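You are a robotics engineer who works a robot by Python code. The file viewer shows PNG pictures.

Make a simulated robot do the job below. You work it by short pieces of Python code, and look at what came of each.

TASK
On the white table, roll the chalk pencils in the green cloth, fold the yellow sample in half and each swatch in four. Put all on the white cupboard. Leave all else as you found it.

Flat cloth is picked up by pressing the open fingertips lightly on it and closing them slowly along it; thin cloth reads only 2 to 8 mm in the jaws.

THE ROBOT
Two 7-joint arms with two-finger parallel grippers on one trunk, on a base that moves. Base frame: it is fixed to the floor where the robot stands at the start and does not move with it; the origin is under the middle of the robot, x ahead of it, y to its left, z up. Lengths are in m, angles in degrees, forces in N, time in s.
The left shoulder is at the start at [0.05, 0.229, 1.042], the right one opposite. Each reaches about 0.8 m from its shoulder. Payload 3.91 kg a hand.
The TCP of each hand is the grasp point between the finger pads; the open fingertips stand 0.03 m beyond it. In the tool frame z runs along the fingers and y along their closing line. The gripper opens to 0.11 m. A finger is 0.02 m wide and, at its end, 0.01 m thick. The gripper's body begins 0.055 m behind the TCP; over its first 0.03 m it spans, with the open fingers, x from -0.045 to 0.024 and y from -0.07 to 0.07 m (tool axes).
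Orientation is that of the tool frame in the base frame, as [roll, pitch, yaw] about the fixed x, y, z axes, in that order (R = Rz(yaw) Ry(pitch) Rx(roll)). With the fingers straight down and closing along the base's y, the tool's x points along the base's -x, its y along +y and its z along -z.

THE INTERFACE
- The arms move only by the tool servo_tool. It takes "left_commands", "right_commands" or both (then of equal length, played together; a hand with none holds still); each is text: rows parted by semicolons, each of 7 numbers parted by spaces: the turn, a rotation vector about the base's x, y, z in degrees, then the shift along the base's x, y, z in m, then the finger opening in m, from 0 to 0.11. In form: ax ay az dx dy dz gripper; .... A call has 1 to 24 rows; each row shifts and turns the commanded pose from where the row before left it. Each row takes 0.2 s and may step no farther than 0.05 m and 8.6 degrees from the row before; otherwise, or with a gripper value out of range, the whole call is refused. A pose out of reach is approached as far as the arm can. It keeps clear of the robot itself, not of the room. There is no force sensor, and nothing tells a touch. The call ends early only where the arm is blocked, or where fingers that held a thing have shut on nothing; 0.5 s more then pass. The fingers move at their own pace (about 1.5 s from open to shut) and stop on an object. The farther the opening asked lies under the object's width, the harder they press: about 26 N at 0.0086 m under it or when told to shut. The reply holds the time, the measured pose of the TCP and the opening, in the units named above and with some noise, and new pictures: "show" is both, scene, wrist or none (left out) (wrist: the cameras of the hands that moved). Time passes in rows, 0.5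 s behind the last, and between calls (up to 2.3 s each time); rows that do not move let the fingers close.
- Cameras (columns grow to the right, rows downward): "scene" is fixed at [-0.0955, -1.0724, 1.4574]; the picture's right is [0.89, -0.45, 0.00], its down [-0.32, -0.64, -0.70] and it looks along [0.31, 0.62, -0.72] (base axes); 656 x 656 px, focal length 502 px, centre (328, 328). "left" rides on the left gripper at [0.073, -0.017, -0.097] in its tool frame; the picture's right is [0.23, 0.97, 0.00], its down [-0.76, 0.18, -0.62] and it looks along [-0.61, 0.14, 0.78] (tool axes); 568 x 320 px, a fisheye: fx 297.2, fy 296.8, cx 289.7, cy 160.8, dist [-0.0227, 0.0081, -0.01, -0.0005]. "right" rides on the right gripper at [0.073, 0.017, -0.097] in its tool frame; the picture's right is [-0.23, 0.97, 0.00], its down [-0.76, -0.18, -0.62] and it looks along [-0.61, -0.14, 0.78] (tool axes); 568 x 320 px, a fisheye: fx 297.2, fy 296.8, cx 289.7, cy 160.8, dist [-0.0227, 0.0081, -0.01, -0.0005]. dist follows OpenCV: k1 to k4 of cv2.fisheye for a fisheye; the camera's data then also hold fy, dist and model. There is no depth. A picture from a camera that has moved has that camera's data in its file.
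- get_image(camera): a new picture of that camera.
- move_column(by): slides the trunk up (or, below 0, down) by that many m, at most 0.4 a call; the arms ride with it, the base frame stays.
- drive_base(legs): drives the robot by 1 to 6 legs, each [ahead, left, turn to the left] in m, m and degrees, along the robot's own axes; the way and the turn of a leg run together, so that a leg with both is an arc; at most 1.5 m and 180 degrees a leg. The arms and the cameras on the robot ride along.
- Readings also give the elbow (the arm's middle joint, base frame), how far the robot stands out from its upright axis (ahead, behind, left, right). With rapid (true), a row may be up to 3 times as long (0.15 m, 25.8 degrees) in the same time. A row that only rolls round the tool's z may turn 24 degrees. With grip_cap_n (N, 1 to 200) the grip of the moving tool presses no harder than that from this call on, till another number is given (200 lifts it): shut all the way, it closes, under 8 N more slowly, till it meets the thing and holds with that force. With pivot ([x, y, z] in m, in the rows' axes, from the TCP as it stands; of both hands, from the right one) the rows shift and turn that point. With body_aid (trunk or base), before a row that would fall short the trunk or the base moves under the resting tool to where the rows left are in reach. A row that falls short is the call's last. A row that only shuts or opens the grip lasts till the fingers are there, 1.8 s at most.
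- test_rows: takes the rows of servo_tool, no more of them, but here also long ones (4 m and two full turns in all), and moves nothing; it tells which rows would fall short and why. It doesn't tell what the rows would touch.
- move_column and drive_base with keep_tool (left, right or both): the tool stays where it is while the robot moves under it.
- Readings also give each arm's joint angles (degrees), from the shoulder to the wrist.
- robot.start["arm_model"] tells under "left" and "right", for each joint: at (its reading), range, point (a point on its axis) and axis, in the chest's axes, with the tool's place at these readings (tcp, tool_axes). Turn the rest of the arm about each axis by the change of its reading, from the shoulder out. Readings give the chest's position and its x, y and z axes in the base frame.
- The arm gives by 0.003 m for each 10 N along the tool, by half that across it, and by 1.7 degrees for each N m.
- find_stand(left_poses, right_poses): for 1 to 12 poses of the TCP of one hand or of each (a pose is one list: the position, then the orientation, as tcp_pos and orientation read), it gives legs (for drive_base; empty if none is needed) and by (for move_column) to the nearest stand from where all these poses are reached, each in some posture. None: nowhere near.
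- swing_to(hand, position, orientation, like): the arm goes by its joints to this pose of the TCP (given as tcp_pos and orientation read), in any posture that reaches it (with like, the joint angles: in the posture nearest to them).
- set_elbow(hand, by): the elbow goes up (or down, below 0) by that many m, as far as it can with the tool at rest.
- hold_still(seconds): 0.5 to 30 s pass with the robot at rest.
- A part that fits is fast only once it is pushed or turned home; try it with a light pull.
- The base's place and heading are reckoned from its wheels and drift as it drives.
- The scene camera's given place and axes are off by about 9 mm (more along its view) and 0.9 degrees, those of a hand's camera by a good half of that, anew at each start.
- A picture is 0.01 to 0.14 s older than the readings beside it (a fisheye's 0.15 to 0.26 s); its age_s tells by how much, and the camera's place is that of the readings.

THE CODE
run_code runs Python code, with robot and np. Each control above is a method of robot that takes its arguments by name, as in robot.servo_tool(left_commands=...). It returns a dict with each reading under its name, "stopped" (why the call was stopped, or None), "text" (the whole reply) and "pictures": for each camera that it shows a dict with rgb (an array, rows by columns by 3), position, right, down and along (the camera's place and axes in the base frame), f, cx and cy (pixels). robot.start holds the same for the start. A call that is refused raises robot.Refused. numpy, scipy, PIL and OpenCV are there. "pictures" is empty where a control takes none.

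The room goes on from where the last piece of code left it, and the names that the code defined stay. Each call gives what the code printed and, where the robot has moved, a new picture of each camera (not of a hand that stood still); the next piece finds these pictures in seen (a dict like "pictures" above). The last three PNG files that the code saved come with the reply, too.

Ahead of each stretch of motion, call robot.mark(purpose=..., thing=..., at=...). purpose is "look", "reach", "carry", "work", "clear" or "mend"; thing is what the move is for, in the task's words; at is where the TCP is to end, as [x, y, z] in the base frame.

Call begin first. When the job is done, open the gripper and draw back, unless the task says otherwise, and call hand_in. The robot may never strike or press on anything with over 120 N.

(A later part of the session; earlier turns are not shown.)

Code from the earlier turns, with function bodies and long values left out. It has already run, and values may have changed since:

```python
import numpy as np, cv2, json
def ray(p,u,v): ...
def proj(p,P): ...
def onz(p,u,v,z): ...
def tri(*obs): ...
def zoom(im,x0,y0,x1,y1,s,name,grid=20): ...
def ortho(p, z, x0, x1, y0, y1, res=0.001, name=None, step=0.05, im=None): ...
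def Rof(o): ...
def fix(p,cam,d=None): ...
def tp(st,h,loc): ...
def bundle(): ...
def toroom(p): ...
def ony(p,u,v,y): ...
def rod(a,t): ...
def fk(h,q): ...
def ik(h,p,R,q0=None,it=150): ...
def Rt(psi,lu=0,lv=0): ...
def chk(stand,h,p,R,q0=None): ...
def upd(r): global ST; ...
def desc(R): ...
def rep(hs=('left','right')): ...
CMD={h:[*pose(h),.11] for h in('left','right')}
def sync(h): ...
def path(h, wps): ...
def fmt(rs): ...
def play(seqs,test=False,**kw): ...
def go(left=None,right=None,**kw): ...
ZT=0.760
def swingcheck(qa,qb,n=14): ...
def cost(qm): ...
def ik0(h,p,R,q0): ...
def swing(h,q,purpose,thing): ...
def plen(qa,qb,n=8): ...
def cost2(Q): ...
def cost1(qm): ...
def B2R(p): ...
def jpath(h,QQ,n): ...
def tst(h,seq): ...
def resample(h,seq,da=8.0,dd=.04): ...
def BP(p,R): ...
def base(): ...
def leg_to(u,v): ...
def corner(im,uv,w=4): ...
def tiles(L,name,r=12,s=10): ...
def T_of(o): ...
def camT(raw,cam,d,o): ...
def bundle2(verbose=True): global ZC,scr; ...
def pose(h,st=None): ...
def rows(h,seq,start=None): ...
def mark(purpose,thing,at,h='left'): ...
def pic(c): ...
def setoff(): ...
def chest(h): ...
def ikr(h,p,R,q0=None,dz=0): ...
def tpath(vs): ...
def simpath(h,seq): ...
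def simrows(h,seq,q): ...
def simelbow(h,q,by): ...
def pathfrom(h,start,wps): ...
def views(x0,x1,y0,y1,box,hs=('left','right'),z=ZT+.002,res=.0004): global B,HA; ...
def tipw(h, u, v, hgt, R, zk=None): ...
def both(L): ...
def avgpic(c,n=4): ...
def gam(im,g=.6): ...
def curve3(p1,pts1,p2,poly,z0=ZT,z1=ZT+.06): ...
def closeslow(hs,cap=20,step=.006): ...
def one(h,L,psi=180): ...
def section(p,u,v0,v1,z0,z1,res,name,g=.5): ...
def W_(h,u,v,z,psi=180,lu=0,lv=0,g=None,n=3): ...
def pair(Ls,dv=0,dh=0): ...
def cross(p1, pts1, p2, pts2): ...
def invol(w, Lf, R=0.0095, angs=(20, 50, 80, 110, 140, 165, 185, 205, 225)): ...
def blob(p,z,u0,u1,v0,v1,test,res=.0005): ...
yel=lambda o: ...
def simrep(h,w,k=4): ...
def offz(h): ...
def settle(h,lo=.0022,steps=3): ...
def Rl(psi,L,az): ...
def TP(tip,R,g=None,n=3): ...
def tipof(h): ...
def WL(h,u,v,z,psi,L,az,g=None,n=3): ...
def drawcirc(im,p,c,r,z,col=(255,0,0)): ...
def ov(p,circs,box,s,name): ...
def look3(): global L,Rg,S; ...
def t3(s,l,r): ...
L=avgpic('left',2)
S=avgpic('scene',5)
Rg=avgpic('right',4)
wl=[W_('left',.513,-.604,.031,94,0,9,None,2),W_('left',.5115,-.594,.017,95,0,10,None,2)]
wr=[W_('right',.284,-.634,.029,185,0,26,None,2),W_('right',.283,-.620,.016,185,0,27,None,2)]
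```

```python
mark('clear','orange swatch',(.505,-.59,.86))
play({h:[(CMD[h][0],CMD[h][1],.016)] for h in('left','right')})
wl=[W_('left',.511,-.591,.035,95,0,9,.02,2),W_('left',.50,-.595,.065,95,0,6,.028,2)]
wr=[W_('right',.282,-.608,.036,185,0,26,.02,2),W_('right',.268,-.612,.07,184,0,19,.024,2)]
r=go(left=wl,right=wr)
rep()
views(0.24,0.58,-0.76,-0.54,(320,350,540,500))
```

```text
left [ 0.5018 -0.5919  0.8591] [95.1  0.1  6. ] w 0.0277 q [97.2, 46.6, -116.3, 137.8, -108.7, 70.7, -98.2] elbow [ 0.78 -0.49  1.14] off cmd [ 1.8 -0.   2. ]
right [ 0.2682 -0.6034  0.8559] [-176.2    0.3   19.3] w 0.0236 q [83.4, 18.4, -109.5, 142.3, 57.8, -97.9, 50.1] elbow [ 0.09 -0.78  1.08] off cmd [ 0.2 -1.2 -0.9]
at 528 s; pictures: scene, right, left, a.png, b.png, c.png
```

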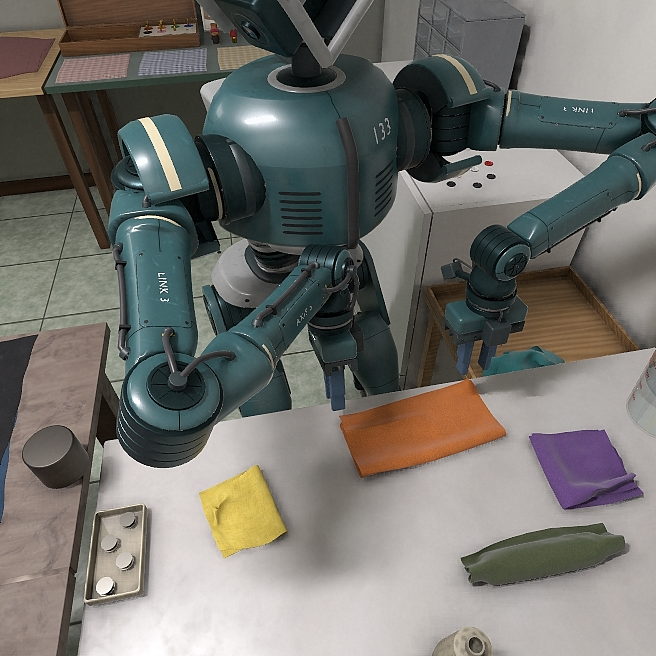

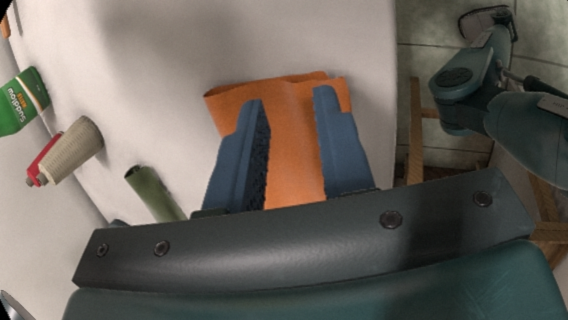

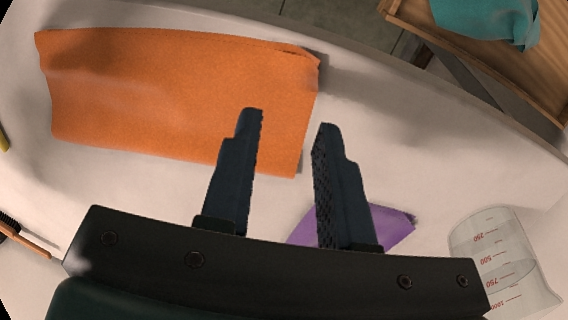

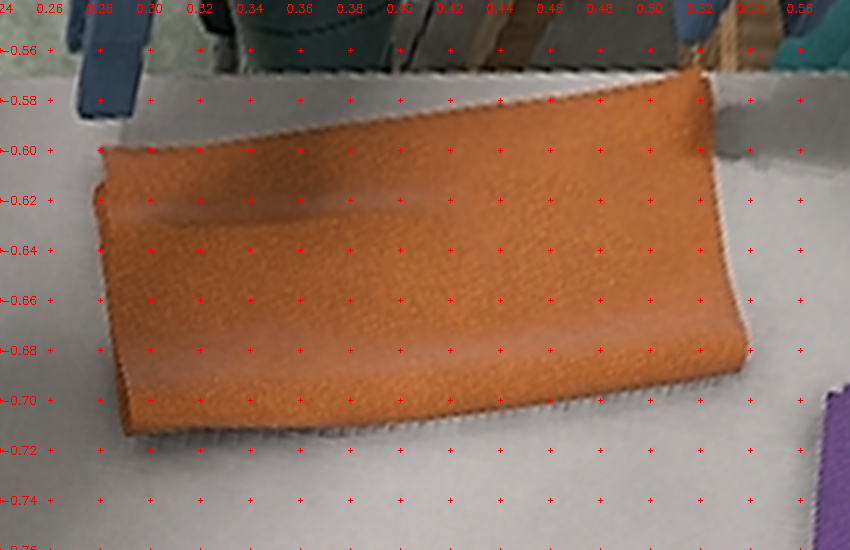

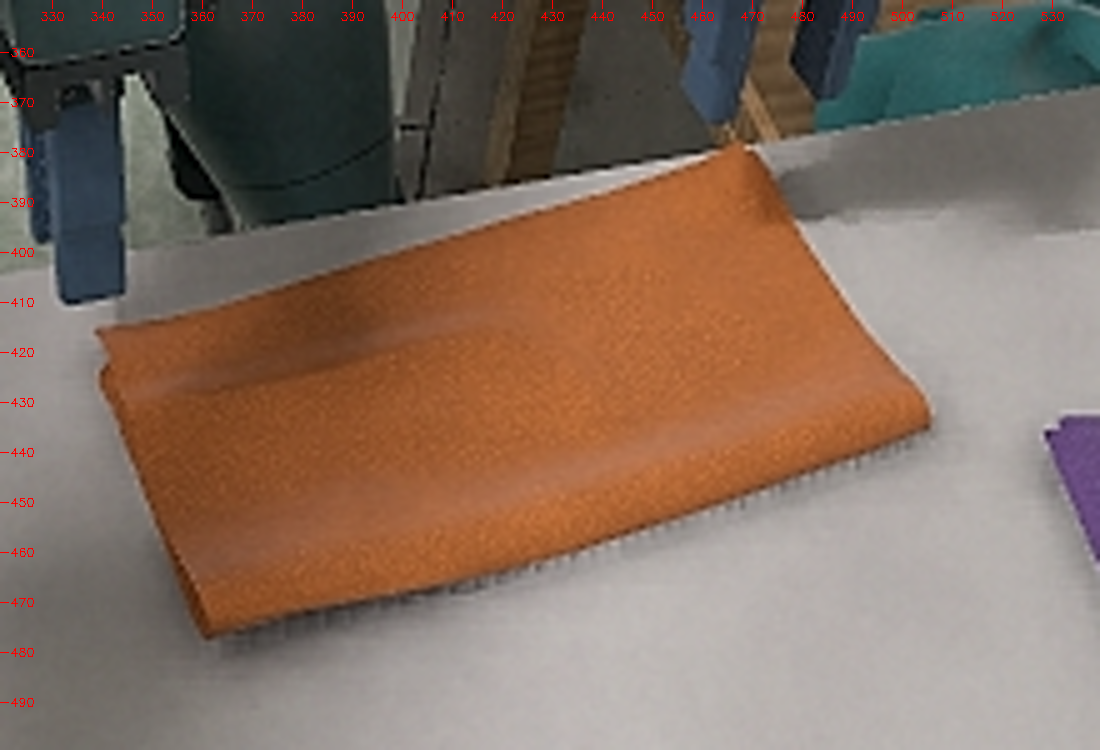

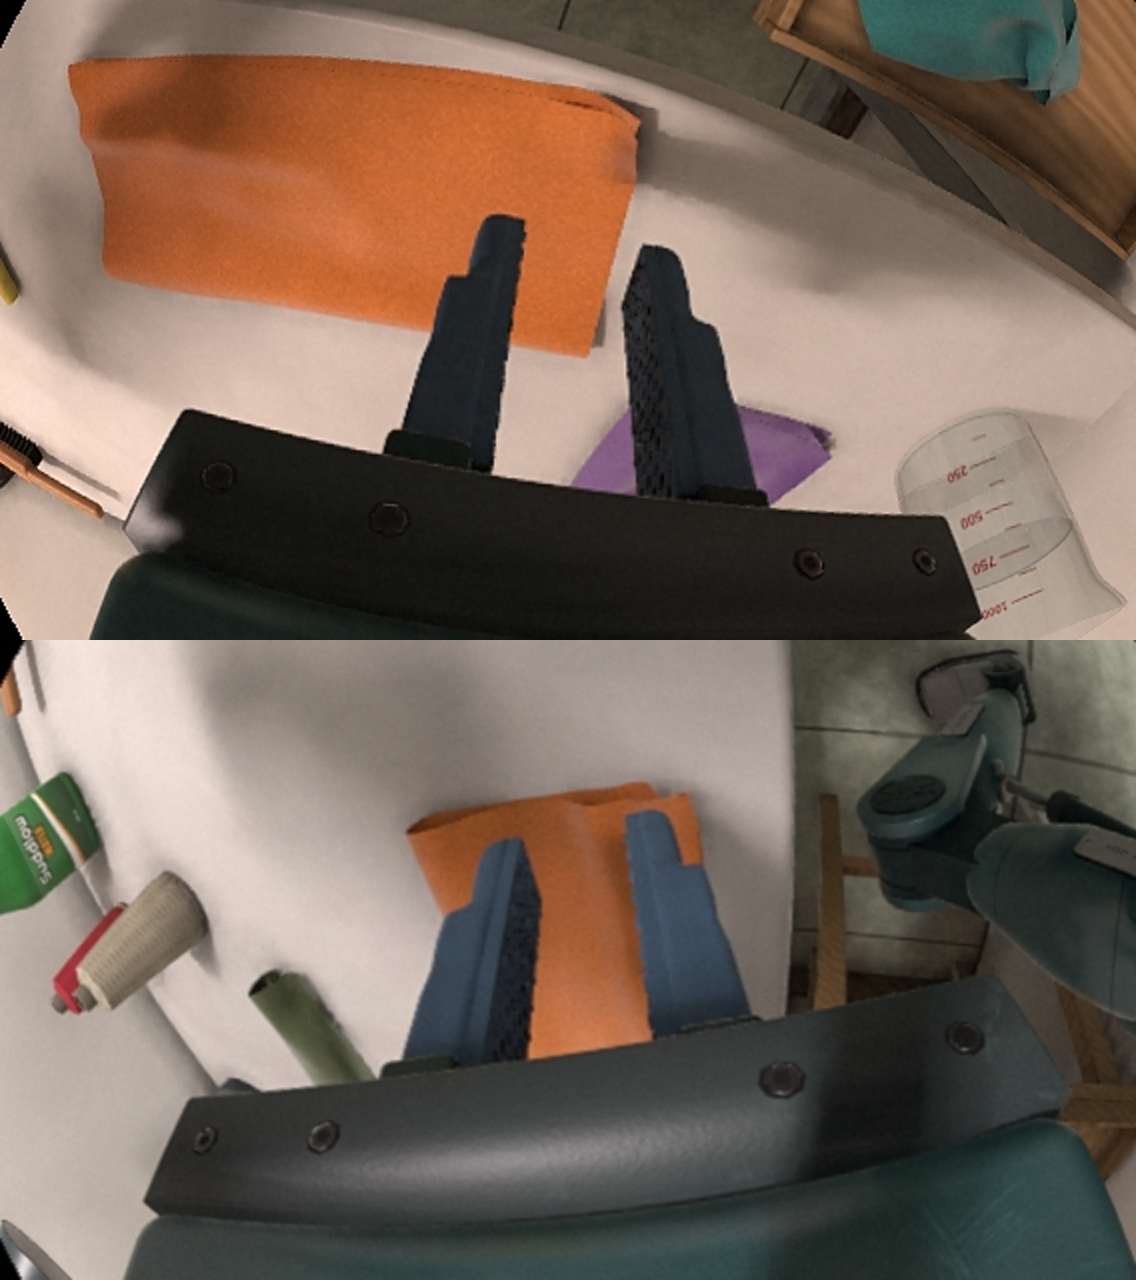

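```python
wl=[W_('left',.44,-.615,.07,96,0,4,.036,3),W_('left',.345,-.645,.058,97,0,1,.042,4),W_('left',.301,-.655,.028,97,-1.5,0,.042,3)]
wr=[W_('right',.205,-.655,.10,182,0,9,.024,3),W_('right',.135,-.70,.12,180,0,0,.024,4)]
simrep('left',wl,3);simrep('right',wr,3)
r=go(left=wl,right=wr,test=True)
```

```text
left [  97.   43. -115.  136. -108.   71.  -96.] 0.0 [ 0.76 -0.49  1.14]
left [  94.   26. -110.  128. -101.   73.  -88.] 0.0 [ 0.7  -0.56  1.14]
left [  91.   11. -107.  115.  -97.   74.  -85.] 0.0 [ 0.63 -0.61  1.12]
left [  87.    1. -109.  105.  -98.   74.  -85.] 0.0 [ 0.58 -0.63  1.1 ]
left [  87.    1. -109.  105.  -98.   74.  -85.] 0.0 [ 0.58 -0.63  1.1 ]
right [  85.   25. -108.  144.   61.  -94.   45.] 0.0 [ 0.05 -0.77  1.09]
right [  93.   54. -104.  144.   75.  -84.   18.] 0.0102 [-0.1  -0.72  1.13]
right [  96.   68. -103.  139.   86.  -83.   -2.] 0.0 [-0.16 -0.67  1.13]
right [  96.   68. -103.  139.   86.  -83.   -2.] 0.0 [-0.16 -0.67  1.13]
right hand would fall short: row 2, 3, 4, 5 (row 2: joint 4 at its end (1 is at the shoulder); short by 0.029 m and 3.0 degrees; another posture of the arm reaches the last pose; with body_aid the robot looks for a place from which the rows are in reach)
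at 528 s; pictures: scene
```

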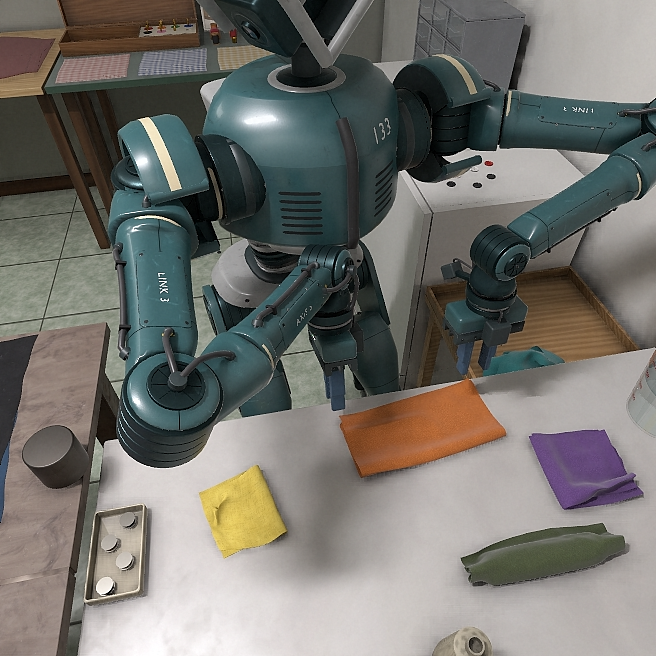

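```python
wr=[W_('right',.225,-.685,.09,182,0,6,.024,3),W_('right',.14,-.73,.115,180,0,-4,.024,4)]
simrep('right',wr,2)
r=go(left=wl,right=wr,test=True)
```

```text
right [  85.   26. -107.  142.   62.  -92.   43.] 0.0 [ 0.04 -0.77  1.09]
right [  90.   45. -104.  137.   74.  -82.   19.] 0.0 [-0.06 -0.75  1.12]
right [  94.   59. -103.  134.   83.  -81.    2.] 0.0 [-0.12 -0.71  1.13]
right [  95.   66. -103.  130.   90.  -83.   -9.] 0.0 [-0.15 -0.68  1.13]
right [  95.   66. -103.  130.   90.  -83.   -9.] 0.0 [-0.15 -0.68  1.13]
every row is in reach
at 528 s; pictures: scene
```

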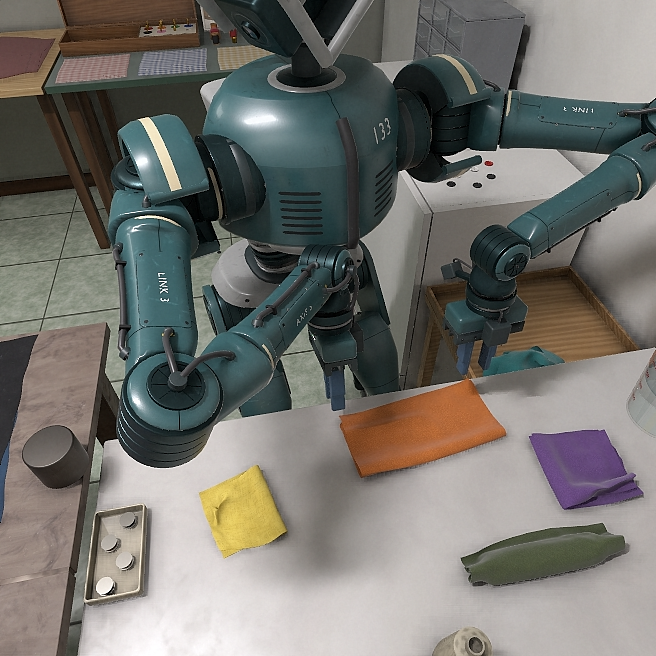

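```python
mark('reach','orange swatch',(.301,-.655,.82))
r=go(left=wl,right=wr)
rep()
look3()
ortho(L,ZT+.002,.24,.42,-.74,-.57,.0002,'a.png',.01)
ortho(S,ZT+.002,.24,.58,-.76,-.54,.0004,'b.png',.02)
print(tipof('left'))
```

```text
left [ 0.3014 -0.655   0.8223] [97.3 -1.4  0. ] w 0.0407 q [87.2, 1.4, -108.4, 105.2, -97.8, 74.4, -84.7] elbow [ 0.59 -0.64  1.1 ] off cmd [ 1.2 -0.   2.1]
right [ 0.1401 -0.7334  0.9031] [180.    0.1  -3.8] w 0.0236 q [94.3, 65.4, -101.7, 129.7, 90.2, -83.6, -8.8] elbow [-0.14 -0.7   1.13] off cmd [ 0.1 -1.3 -0.3]
[ 0.3022 -0.655   0.7923]
at 530 s; pictures: scene, right, left, a.png, b.png
```

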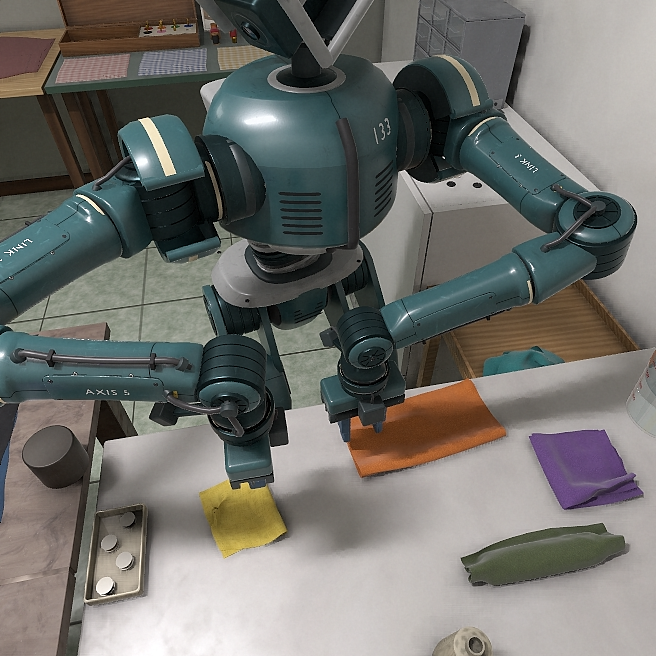

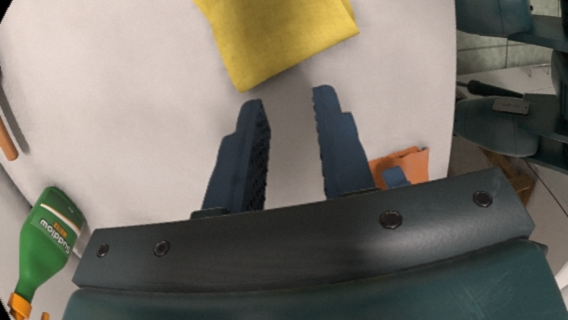

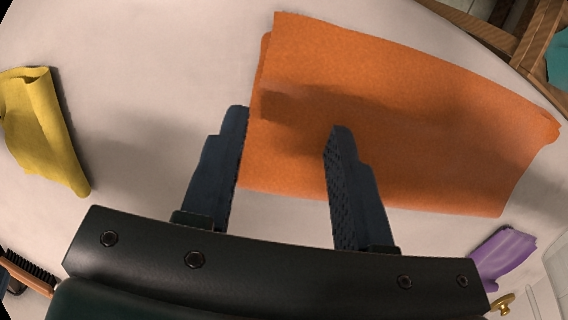

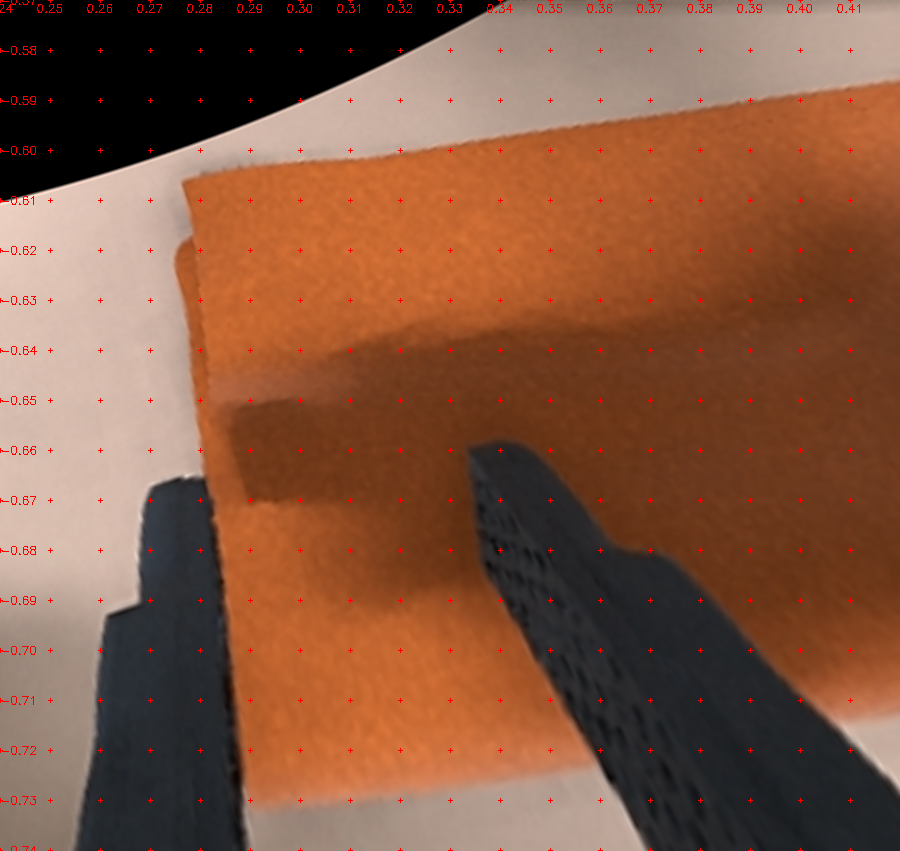

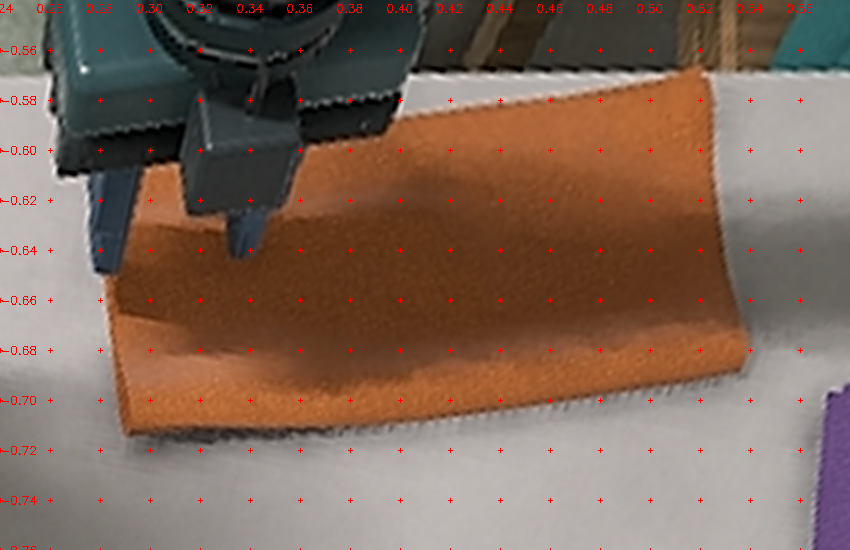

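```python
mark('reach','orange swatch',(.2975,-.656,.793))
r=go(left=one('left',[(.2975,-.656,.010,-1.5,0,.042,2),(.2975,-.656,-.0018,-1.5,0,.042,2)],97))
rep(['left'])
L=pic('left');zoom(L['rgb'],160,0,420,220,4,'a.png',20)
```

```text
left [ 0.2975 -0.6559  0.7942] [97.3 -1.4  0.1] w 0.0407 q [84.2, 0.1, -111.0, 102.4, -100.8, 72.3, -84.9] elbow [ 0.59 -0.64  1.08] off cmd [0.8 0.1 3.8]
at 531 s; pictures: scene, left, a.png
```

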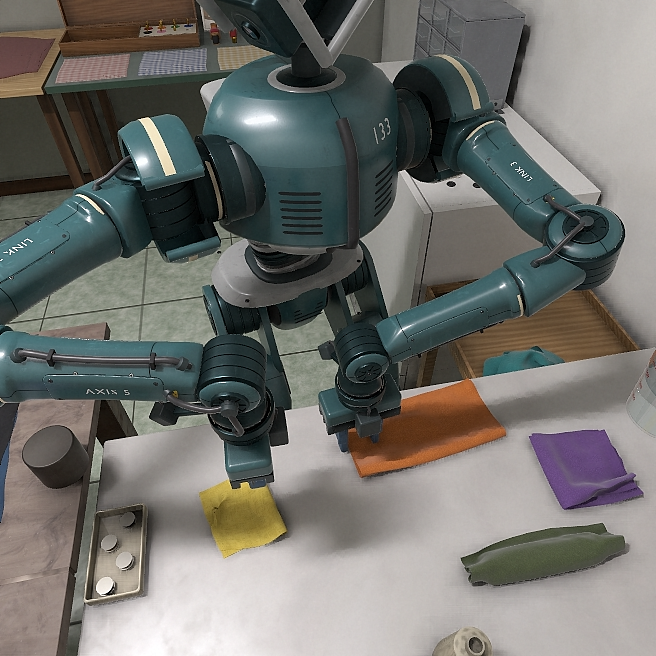

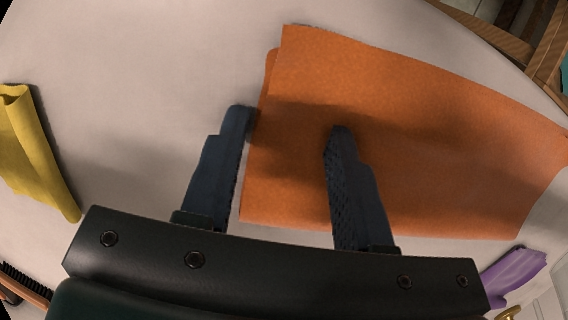

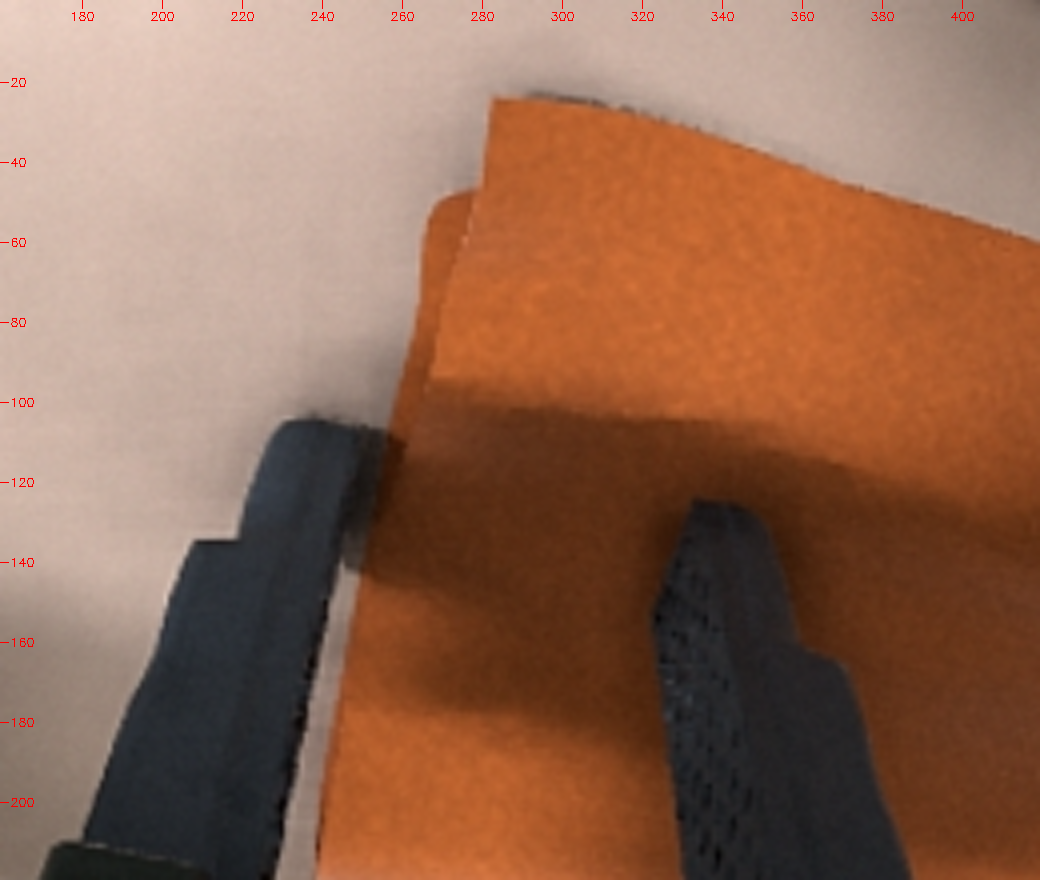

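```python
mark('reach','orange swatch',(.2975,-.656,.793))
r=closeslow(['left'],20,.004)
rep(['left'])
views(0.24,0.58,-0.76,-0.54,(320,350,540,500),hs=('left',))
```

```text
left [ 0.2974 -0.6561  0.7945] [97.2 -1.   0.2] w 0.0027 q [84.2, 0.3, -110.9, 102.5, -100.9, 72.1, -85.1] elbow [ 0.59 -0.64  1.08] off cmd [ 0.7 -0.1  4.1]
at 535 s; pictures: scene, left, a.png, b.png, c.png
```

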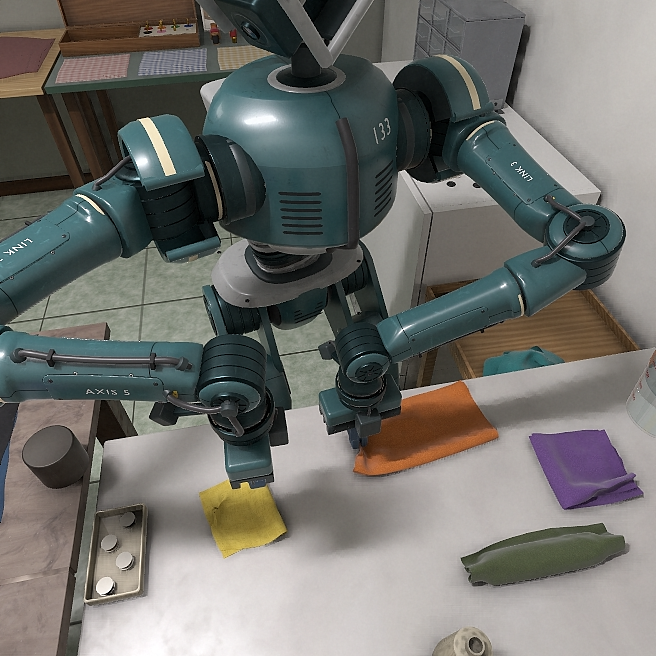

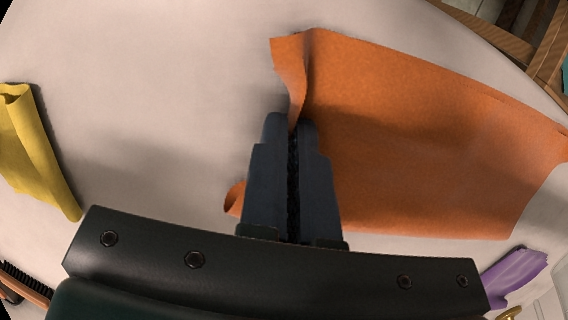

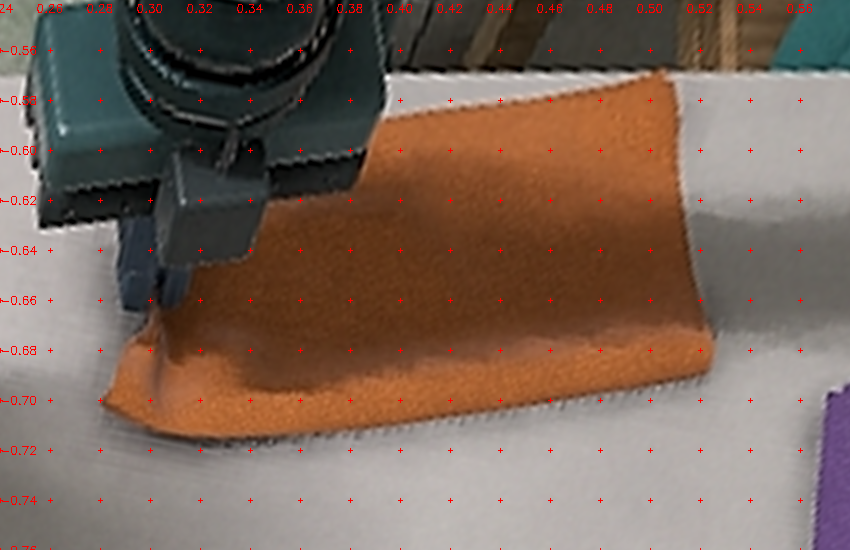

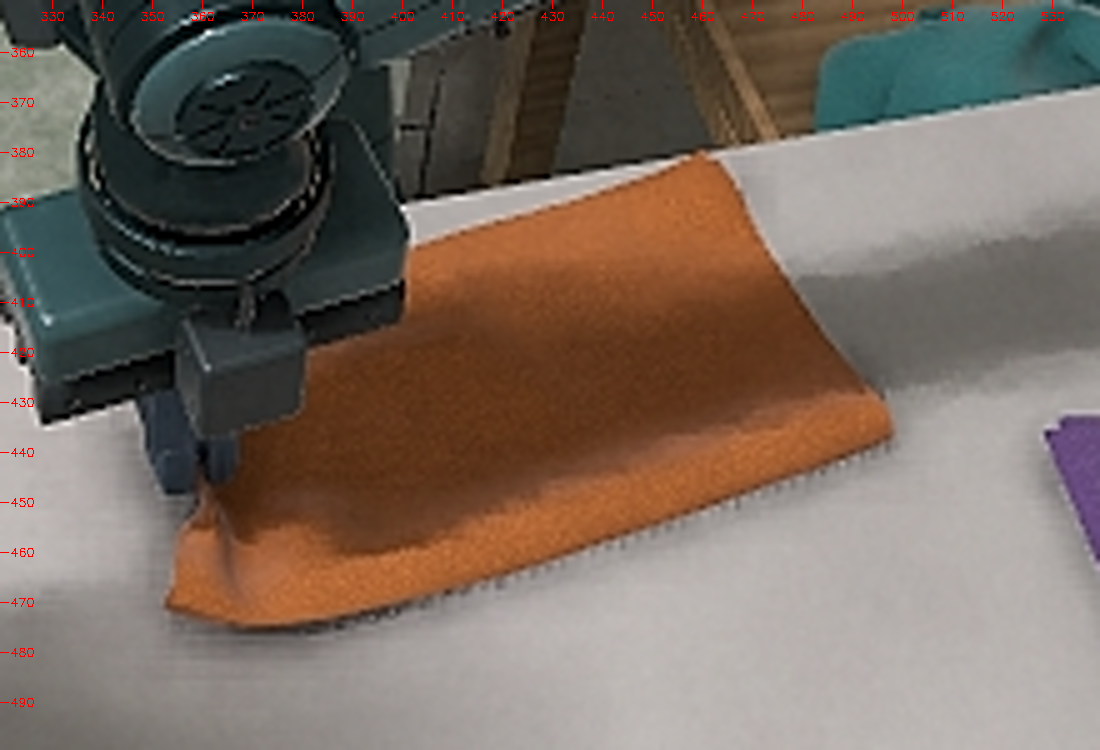

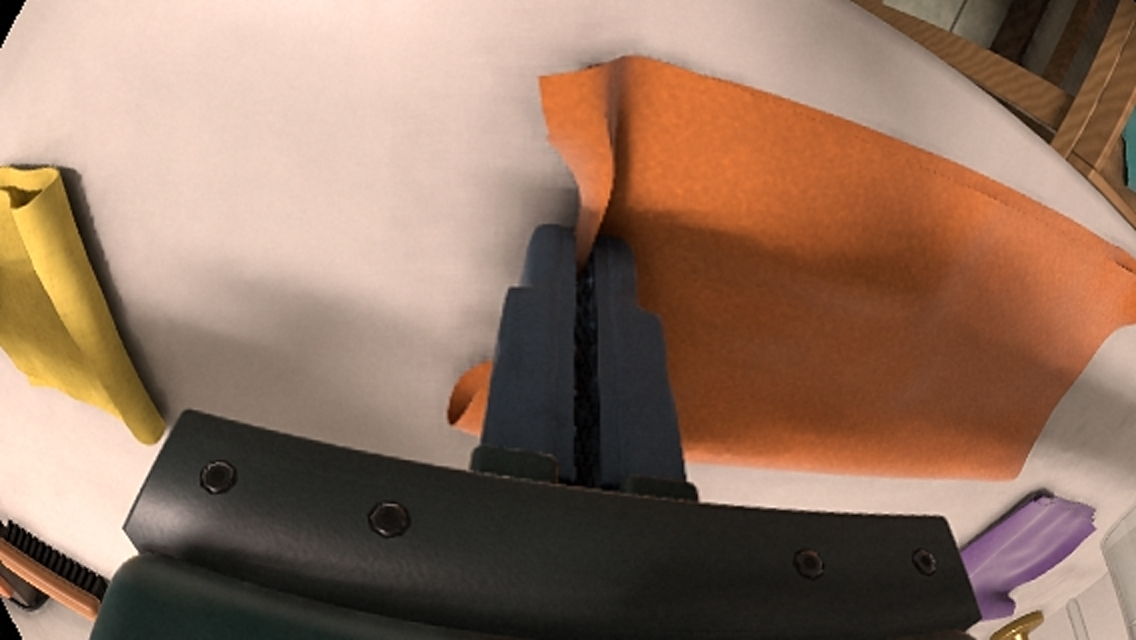

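```python
def fold2(p0,ang,L_,psi):
    c,s=np.cos(np.radians(ang)),np.sin(np.radians(ang))
    return one('left',[(p0[0]+d*c,p0[1]+d*s,h,l*c,l*s,g,n) for d,h,l,g,n in L_],psi)
P0=(.2975,-.656)
w=fold2(P0,6,[(.004,.028,0,None,2),(.028,.062,3,None,3),(.073,.078,10,None,3),(.122,.066,20,None,3),(.158,.041,28,None,3)],97)
simrep('left',w,3);r=go(left=w,test=True)
if 'every row' in r['text']:
    mark('work','orange swatch',(.468,-.638,.83))
    r=go(left=w)
    rep(['left'])
    views(0.30,0.58,-0.76,-0.54,(340,350,540,500),hs=('left',))
```

```text
left [  85.    1. -110.  103. -100.   72.  -85.] 0.0 [ 0.58 -0.62  1.09]
left [  89.    7. -106.  110.  -97.   73.  -86.] 0.0 [ 0.61 -0.62  1.11]
left [  91.   19. -104.  118.  -96.   70.  -91.] 0.0 [ 0.67 -0.59  1.12]
left [  88.   36. -104.  124.  -96.   62. -103.] 0.0 [ 0.74 -0.53  1.11]
left [  82.   50. -105.  122.  -92.   53. -121.] 0.0 [ 0.78 -0.46  1.09]
left [  81.   52. -105.  122.  -90.   50. -126.] 0.0 [ 0.78 -0.45  1.08]
every row is in reach
left [ 0.4694 -0.6383  0.8319] [97.3 28.1  3.3] w 0.0027 q [80.6, 52.3, -105.0, 121.6, -90.1, 50.4, -125.8] elbow [ 0.79 -0.46  1.09] off cmd [ 0.7 -0.2  2.2]
at 539 s; pictures: scene, left, a.png, b.png, c.png
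```

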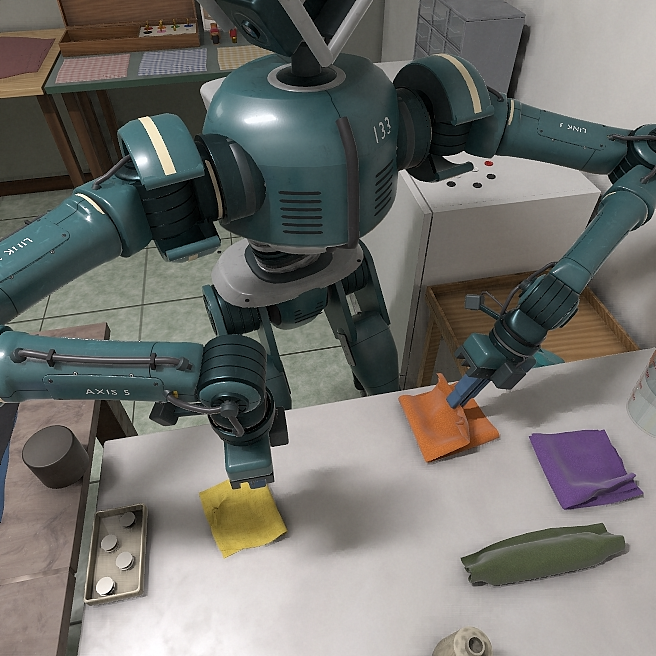

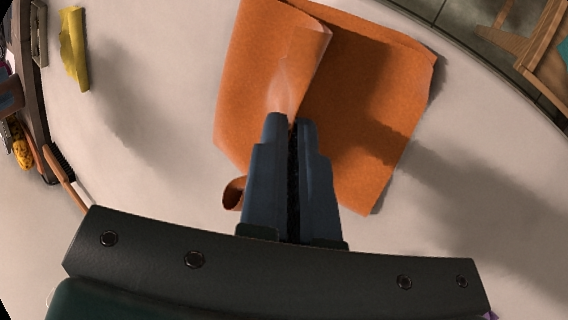

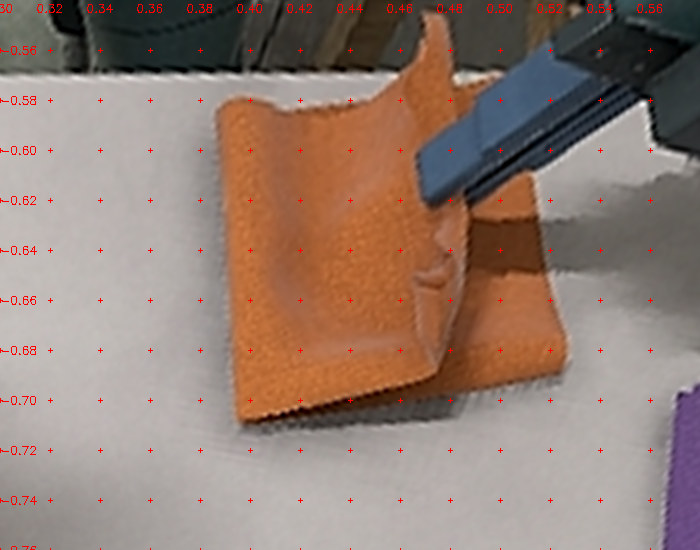

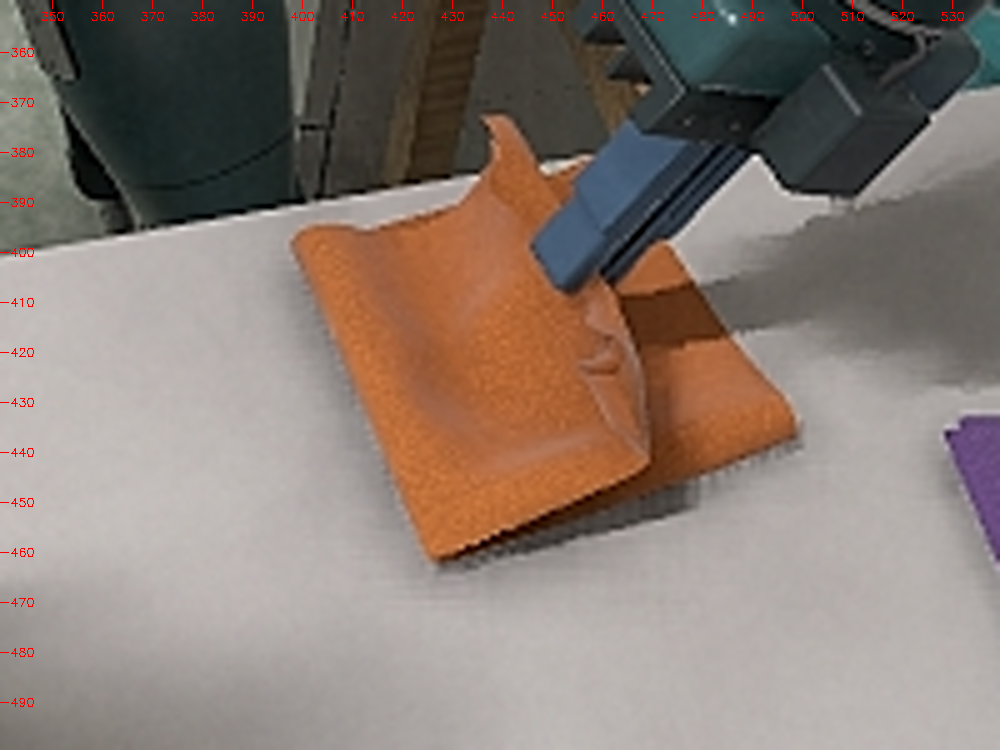

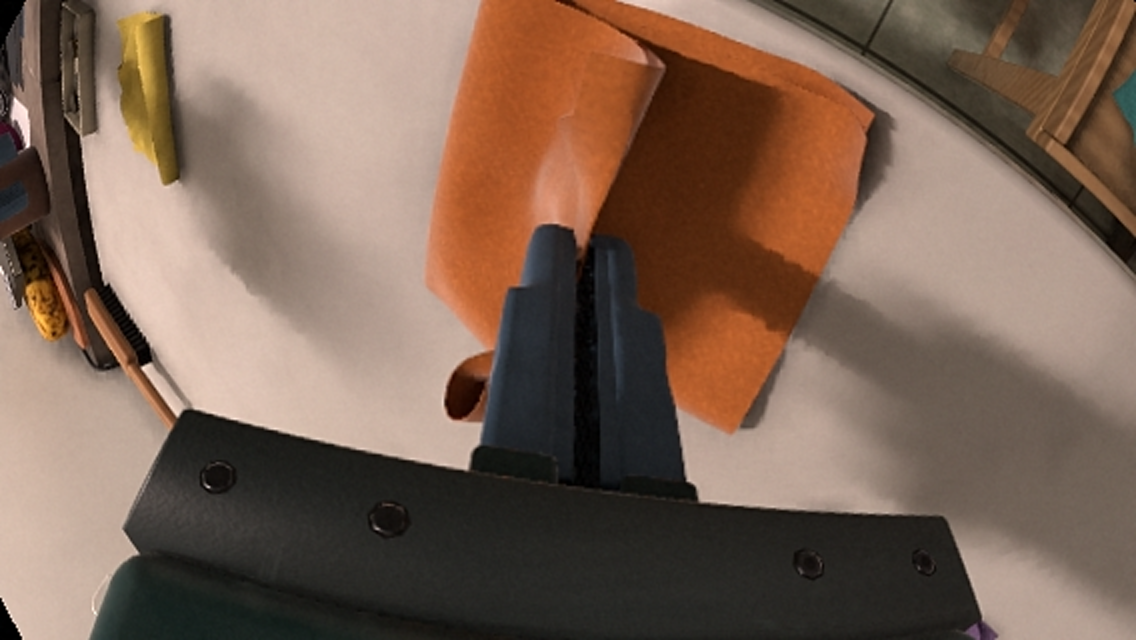

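```python
w=fold2(P0,6,[(.173,.030,30,None,2),(.184,.021,31,None,2)],97)
mark('work','orange swatch',(.496,-.636,.81))
r=go(left=w)
rep(['left'])
views(0.30,0.58,-0.76,-0.54,(380,350,540,480),hs=('left',))
ortho(HA['left'],ZT+.006,.36,.56,-.74,-.55,.0002,'c.png',.01)
```

```text
left [ 0.4967 -0.6348  0.8114] [97.1 31.   3.6] w 0.0027 q [76.8, 56.9, -104.9, 118.3, -85.3, 47.6, -137.5] elbow [ 0.8  -0.43  1.08] off cmd [0.9 0.3 2.4]
at 540 s; pictures: scene, left, a.png, b.png, c.png
```

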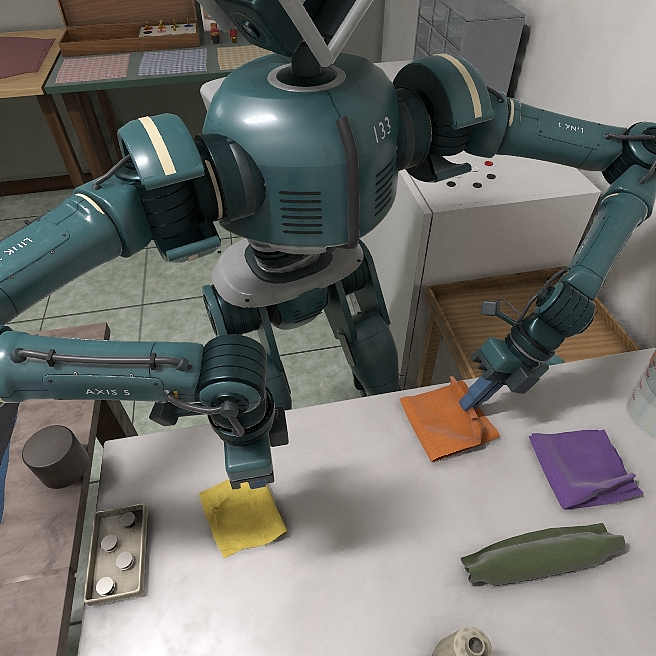

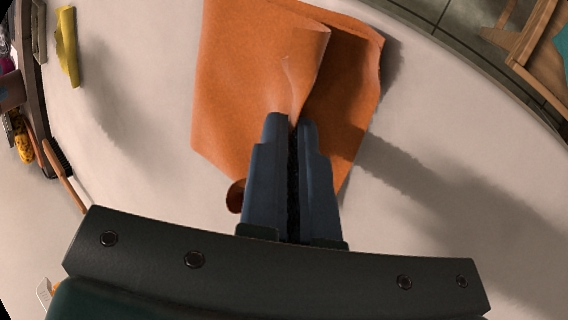

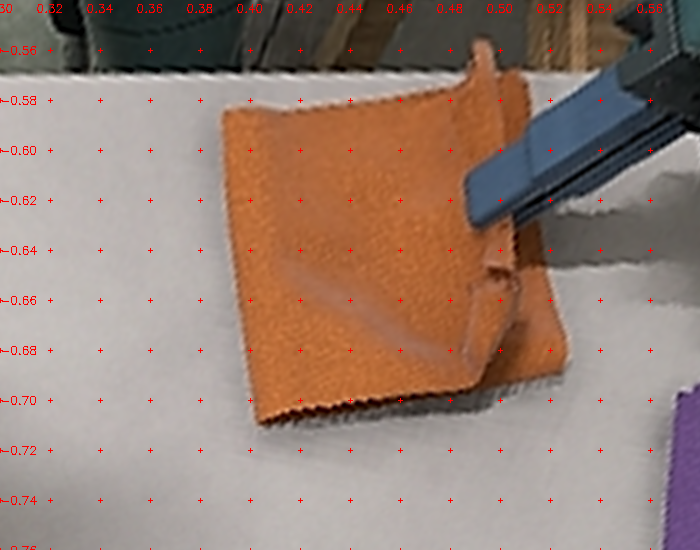

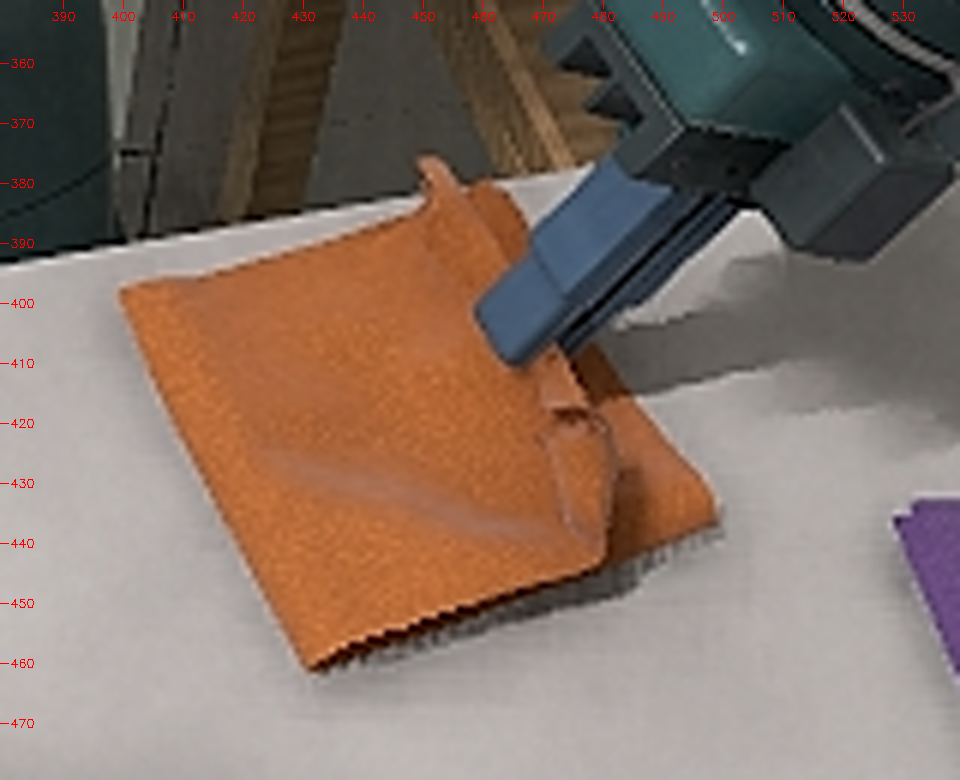

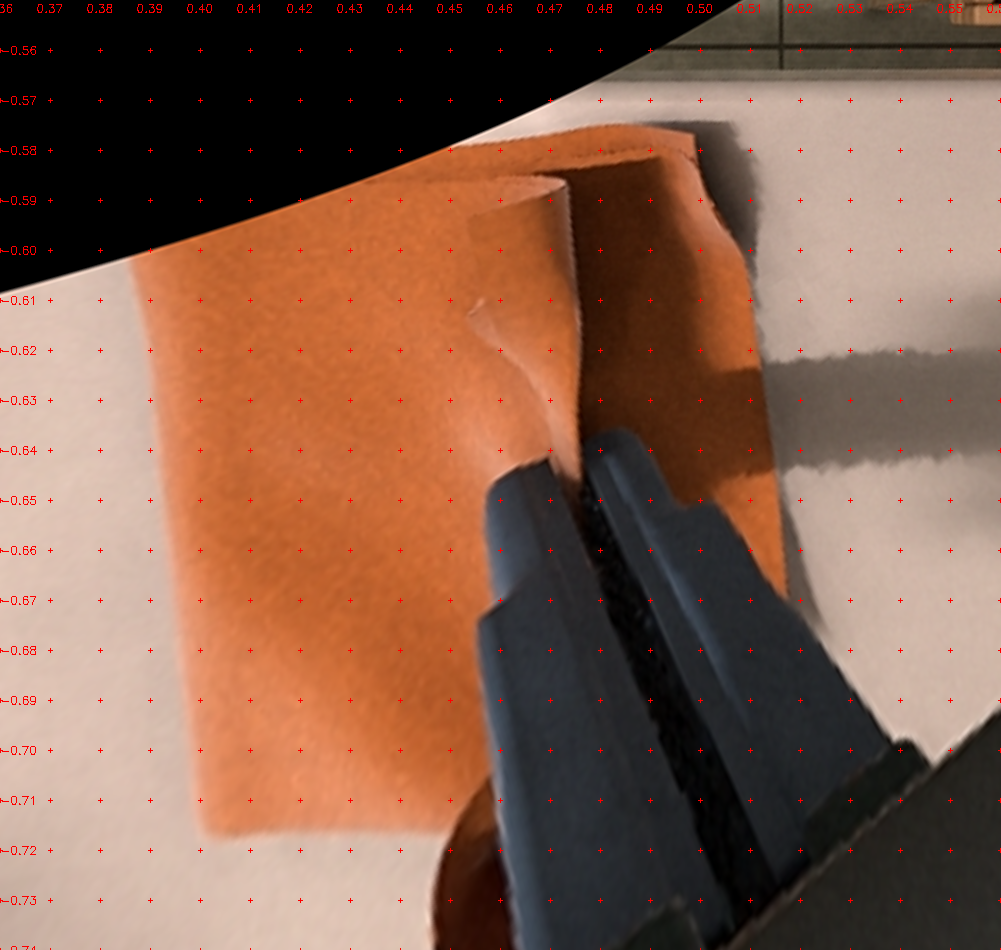

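```python
mark('clear','orange swatch',(.53,-.632,.85))
play({'left':[(CMD['left'][0],CMD['left'][1],.02)]})
w=fold2(P0,6,[(.200,.034,30,.022,2),(.218,.062,24,.026,2)],97)
r=go(left=w)
rep(['left'])
views(0.34,0.58,-0.76,-0.54,(380,350,540,480),hs=('left',))
```

```text
left [ 0.5274 -0.6316  0.854 ] [97.2 24.1  2.7] w 0.027 q [83.8, 60.9, -102.8, 122.1, -85.0, 58.1, -134.0] elbow [ 0.81 -0.42  1.1 ] off cmd [1.  0.3 2.4]
at 542 s; pictures: scene, left, a.png, b.png, c.png
```

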